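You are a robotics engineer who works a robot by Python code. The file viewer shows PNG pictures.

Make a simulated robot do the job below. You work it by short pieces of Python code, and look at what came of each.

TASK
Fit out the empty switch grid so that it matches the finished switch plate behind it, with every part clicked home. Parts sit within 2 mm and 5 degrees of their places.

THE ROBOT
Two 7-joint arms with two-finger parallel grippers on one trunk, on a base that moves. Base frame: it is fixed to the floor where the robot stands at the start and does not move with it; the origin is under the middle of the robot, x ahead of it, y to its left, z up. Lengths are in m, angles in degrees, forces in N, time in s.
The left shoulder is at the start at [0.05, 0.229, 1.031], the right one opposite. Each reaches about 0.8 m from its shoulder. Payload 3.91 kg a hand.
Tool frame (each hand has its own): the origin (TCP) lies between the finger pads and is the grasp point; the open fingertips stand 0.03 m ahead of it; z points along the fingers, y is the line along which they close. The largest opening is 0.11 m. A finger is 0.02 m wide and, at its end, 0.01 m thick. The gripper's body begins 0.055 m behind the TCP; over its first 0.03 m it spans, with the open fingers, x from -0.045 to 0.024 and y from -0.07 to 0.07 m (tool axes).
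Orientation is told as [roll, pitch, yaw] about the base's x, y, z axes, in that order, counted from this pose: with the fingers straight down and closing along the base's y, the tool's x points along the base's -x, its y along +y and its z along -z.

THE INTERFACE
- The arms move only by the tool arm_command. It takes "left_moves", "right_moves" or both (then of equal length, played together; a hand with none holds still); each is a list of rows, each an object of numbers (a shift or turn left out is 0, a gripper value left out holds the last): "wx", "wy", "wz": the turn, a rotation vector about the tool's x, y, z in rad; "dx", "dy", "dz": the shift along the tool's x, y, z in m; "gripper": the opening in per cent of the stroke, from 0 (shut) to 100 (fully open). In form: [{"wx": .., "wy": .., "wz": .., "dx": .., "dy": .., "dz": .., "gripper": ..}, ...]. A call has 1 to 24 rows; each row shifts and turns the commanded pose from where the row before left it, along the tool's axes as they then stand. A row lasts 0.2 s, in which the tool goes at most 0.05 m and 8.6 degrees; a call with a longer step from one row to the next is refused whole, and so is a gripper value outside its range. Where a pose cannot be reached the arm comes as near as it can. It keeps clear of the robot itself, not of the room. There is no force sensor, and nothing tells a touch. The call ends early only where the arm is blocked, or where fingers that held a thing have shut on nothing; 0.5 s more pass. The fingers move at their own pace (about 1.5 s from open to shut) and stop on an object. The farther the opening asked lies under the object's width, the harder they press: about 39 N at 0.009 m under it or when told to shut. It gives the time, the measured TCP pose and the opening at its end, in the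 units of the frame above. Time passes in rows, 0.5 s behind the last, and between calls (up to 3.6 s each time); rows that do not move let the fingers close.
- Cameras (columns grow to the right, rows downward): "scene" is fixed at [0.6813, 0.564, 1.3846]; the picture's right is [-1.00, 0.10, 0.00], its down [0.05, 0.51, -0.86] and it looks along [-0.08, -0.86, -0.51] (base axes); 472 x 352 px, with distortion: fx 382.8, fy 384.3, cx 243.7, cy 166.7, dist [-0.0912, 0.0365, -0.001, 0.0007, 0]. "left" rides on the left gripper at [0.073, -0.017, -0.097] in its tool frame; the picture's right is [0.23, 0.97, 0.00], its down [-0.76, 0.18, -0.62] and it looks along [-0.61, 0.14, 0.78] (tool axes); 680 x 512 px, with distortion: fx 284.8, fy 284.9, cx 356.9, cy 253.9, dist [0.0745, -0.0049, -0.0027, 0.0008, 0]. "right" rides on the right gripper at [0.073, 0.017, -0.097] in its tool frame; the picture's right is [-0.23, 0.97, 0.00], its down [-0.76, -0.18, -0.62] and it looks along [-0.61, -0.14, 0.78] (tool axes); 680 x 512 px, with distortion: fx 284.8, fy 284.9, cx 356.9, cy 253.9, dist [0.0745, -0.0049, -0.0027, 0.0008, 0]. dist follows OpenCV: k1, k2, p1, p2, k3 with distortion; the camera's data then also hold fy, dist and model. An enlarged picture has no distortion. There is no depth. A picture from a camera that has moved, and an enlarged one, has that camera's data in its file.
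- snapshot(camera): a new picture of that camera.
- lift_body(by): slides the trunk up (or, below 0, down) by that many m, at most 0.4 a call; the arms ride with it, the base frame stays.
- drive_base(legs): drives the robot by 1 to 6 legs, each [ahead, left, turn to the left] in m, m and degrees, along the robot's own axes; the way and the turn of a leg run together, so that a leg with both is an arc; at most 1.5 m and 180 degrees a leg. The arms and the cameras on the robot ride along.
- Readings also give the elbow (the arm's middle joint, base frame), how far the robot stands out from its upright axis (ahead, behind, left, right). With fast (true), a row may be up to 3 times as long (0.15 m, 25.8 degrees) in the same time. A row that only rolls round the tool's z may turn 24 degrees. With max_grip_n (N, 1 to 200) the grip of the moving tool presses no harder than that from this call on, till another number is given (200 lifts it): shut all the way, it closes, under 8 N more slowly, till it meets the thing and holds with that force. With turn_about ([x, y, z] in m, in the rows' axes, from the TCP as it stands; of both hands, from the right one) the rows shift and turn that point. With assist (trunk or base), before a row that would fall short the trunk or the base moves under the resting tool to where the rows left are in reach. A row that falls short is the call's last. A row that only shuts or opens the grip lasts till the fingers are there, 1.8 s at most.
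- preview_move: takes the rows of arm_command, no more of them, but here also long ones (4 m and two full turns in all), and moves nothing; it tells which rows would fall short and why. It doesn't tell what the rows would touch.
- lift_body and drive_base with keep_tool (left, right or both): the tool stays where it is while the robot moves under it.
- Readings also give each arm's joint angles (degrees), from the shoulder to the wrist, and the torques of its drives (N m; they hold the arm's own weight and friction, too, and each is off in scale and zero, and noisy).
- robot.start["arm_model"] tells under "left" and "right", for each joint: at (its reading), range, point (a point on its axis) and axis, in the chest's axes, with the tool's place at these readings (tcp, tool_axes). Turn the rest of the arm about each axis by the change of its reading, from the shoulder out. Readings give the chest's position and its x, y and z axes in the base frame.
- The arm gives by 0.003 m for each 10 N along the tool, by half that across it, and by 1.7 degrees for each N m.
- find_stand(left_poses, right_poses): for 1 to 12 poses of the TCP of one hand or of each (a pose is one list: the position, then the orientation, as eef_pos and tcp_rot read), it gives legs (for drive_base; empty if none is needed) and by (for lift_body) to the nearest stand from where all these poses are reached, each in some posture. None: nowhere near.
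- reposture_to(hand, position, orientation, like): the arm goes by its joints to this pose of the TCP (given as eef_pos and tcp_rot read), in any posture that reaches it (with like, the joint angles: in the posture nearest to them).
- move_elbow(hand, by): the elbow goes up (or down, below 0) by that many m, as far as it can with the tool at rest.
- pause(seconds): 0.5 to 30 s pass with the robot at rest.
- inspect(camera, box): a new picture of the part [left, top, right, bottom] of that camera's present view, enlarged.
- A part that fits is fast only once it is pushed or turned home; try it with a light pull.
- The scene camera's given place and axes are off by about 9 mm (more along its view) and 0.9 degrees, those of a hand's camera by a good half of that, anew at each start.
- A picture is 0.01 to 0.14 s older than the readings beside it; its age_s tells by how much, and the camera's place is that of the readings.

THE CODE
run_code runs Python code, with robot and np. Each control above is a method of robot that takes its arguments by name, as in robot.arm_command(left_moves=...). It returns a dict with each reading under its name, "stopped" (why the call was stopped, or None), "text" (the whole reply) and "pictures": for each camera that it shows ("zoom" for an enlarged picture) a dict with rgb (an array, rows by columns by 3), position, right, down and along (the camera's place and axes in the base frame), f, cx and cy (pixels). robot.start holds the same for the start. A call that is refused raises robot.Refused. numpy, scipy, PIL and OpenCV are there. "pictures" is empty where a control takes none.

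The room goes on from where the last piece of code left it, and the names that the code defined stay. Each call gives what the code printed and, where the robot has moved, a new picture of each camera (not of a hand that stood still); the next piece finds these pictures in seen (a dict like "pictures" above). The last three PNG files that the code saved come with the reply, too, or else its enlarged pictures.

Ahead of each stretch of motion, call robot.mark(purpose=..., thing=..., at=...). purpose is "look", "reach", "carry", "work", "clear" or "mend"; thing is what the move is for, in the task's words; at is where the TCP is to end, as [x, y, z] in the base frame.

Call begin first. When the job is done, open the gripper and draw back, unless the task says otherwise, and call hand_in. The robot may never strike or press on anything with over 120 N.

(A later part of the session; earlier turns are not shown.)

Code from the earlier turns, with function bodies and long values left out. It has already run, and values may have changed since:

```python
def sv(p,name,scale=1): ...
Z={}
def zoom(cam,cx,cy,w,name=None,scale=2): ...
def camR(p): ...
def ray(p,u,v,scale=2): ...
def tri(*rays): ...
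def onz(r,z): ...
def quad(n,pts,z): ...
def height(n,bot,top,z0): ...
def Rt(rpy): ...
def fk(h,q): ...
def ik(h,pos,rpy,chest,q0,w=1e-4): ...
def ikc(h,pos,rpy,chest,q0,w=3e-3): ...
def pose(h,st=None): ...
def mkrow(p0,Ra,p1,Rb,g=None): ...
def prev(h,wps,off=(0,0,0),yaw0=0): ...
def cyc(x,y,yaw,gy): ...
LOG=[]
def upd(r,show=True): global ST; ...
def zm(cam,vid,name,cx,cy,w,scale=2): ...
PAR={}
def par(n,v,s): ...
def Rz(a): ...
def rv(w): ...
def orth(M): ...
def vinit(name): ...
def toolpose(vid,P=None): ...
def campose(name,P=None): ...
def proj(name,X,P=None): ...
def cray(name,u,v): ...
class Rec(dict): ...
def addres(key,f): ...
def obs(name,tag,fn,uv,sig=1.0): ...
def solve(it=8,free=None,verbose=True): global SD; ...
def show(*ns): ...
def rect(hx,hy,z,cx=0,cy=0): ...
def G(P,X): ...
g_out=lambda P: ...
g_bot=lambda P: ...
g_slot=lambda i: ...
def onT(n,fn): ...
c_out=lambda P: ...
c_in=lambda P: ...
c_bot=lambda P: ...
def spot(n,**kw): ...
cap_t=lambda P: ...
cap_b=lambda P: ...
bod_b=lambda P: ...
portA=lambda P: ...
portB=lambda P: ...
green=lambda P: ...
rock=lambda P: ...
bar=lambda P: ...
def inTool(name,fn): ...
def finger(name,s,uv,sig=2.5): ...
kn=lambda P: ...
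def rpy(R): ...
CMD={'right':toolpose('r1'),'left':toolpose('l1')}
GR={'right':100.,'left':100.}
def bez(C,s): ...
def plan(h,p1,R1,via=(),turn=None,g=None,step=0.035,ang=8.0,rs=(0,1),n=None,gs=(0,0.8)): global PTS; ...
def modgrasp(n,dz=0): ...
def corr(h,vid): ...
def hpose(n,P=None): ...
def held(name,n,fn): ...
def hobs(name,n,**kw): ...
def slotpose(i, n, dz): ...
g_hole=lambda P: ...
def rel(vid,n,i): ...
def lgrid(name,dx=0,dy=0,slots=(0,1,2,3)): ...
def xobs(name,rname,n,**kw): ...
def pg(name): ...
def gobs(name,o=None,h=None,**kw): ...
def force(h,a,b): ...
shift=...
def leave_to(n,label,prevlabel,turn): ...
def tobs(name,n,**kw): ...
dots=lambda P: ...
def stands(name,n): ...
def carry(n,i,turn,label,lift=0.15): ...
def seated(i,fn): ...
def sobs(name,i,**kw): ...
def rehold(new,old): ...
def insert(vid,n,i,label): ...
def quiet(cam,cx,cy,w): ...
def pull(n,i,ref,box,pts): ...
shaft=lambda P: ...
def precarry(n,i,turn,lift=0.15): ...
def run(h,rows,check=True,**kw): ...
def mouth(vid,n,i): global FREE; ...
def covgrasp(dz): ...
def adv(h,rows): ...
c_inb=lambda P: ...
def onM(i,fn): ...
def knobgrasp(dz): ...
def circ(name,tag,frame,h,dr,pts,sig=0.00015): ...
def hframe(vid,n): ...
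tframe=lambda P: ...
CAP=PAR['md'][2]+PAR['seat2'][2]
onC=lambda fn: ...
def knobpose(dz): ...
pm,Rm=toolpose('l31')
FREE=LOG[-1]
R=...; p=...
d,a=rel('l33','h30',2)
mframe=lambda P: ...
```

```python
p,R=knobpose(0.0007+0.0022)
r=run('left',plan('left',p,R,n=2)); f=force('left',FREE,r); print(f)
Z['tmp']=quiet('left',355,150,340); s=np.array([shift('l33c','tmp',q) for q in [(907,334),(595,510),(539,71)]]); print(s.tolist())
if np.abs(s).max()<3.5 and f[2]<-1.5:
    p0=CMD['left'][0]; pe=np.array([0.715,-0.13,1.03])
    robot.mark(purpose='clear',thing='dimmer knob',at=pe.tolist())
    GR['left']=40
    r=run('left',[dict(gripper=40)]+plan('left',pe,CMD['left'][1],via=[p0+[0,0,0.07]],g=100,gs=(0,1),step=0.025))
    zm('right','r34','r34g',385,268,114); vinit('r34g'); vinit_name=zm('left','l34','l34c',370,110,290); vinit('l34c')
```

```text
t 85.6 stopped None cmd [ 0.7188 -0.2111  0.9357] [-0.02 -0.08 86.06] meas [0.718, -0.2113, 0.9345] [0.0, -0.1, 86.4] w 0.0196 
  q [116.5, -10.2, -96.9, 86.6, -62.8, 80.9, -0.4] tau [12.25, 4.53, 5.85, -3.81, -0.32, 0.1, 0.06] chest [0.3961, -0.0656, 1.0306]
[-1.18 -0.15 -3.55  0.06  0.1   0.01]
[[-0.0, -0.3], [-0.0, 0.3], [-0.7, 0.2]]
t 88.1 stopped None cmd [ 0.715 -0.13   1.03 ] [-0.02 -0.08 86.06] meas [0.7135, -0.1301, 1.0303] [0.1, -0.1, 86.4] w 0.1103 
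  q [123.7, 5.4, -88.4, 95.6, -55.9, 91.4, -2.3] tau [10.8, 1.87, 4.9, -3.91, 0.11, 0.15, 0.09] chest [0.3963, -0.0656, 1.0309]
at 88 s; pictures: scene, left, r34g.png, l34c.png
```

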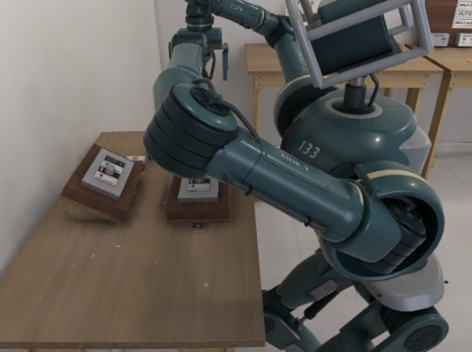

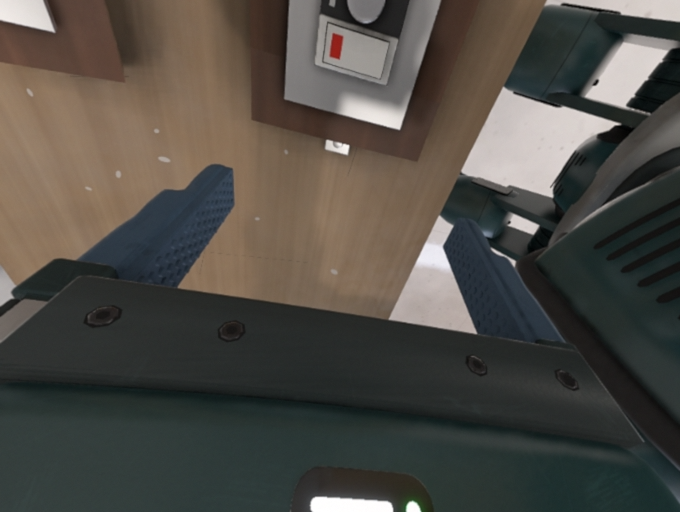

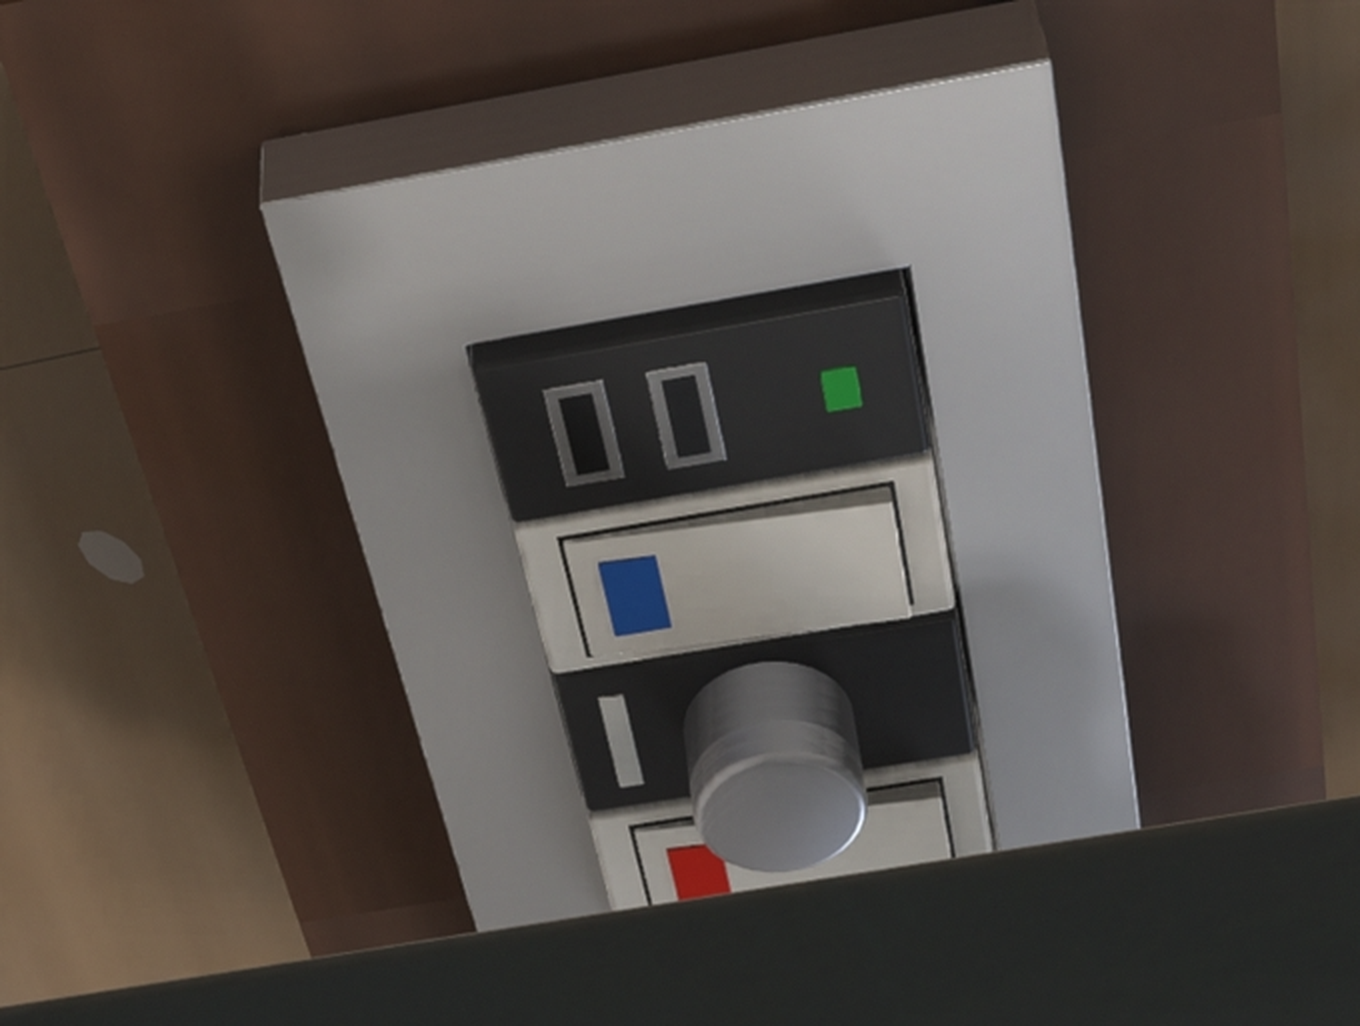

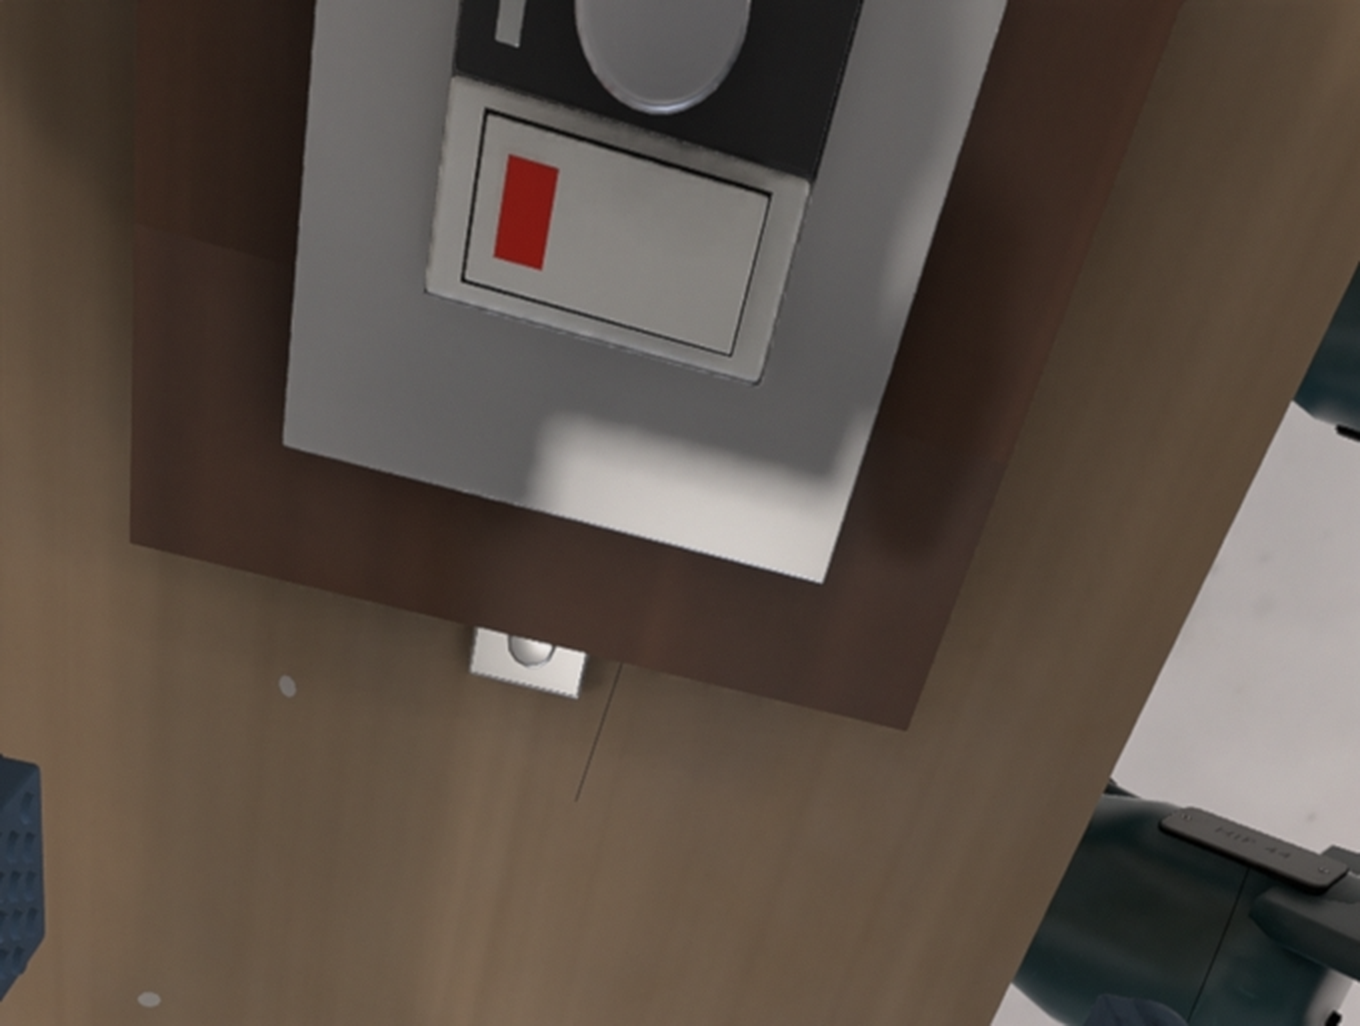

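```python
par('mc',[-.003],.003)
obs('model','co',lambda P:rect(P['cd'][0],P['cd'][1],P['mc'][0])@rv(P['mod'][3:]).T+P['mod'][:3],[(876,214),(657,699),(104,468),(404,6)],1.5)
solve(3,free=['mc'],verbose=False); show('mc'); print('ours',1000*(PAR['seatc'][2]+PAR['cd'][4]-PAR['md'][2]-PAR['seat1'][2])); show('seat0','seat1','seat2','seat3','seatc')
sv(robot.snapshot(camera='right')['pictures']['right'],'final_r.png'); sv(quiet('scene',150,180,180),'final_s.png',2)
```

```text
mc [-3.79] +- [0.15]
ours -3.4835071756857543
seat0 [  0.28   0.08 -23.52   5.97  -2.02   3.22] +- 
seat1 [  0.22  -0.11 -23.29   0.08  -2.06  -1.  ] +- 
seat2 [  0.39   0.12 -23.46   5.89  -1.09  -2.08] +- 
seat3 [  0.23   0.01 -23.44   0.67   0.33   2.51] +- 
seatc [-0.01 -0.11 -3.6  -0.1   0.02  0.61] +-
at 88 s; pictures: final_r.png, final_s.png
```

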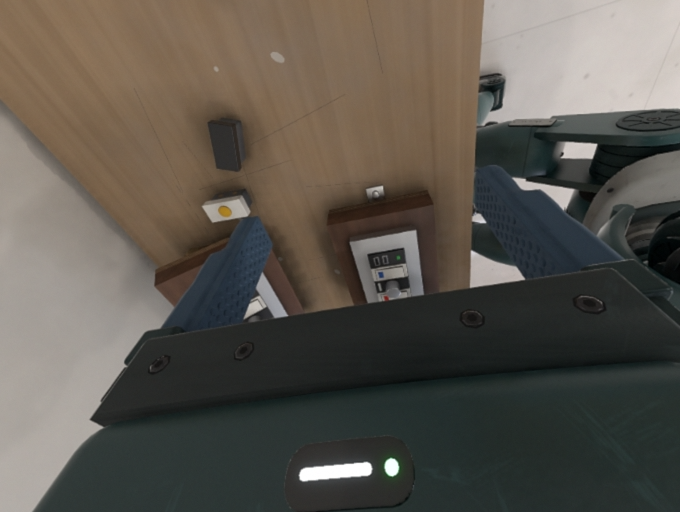

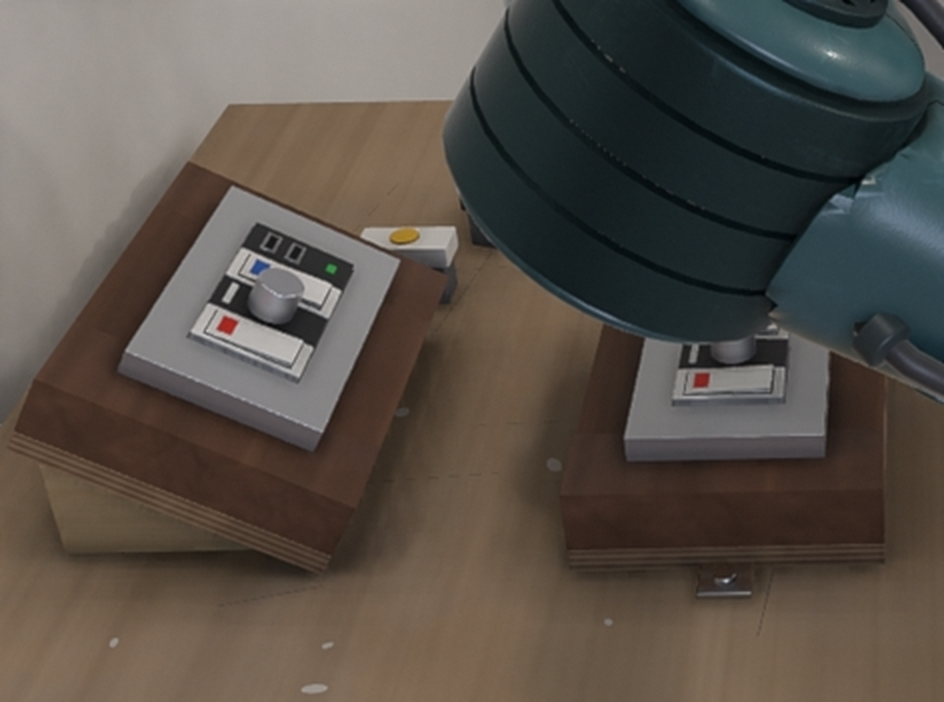

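Request:
hand_in()

```text
Handed in.
```

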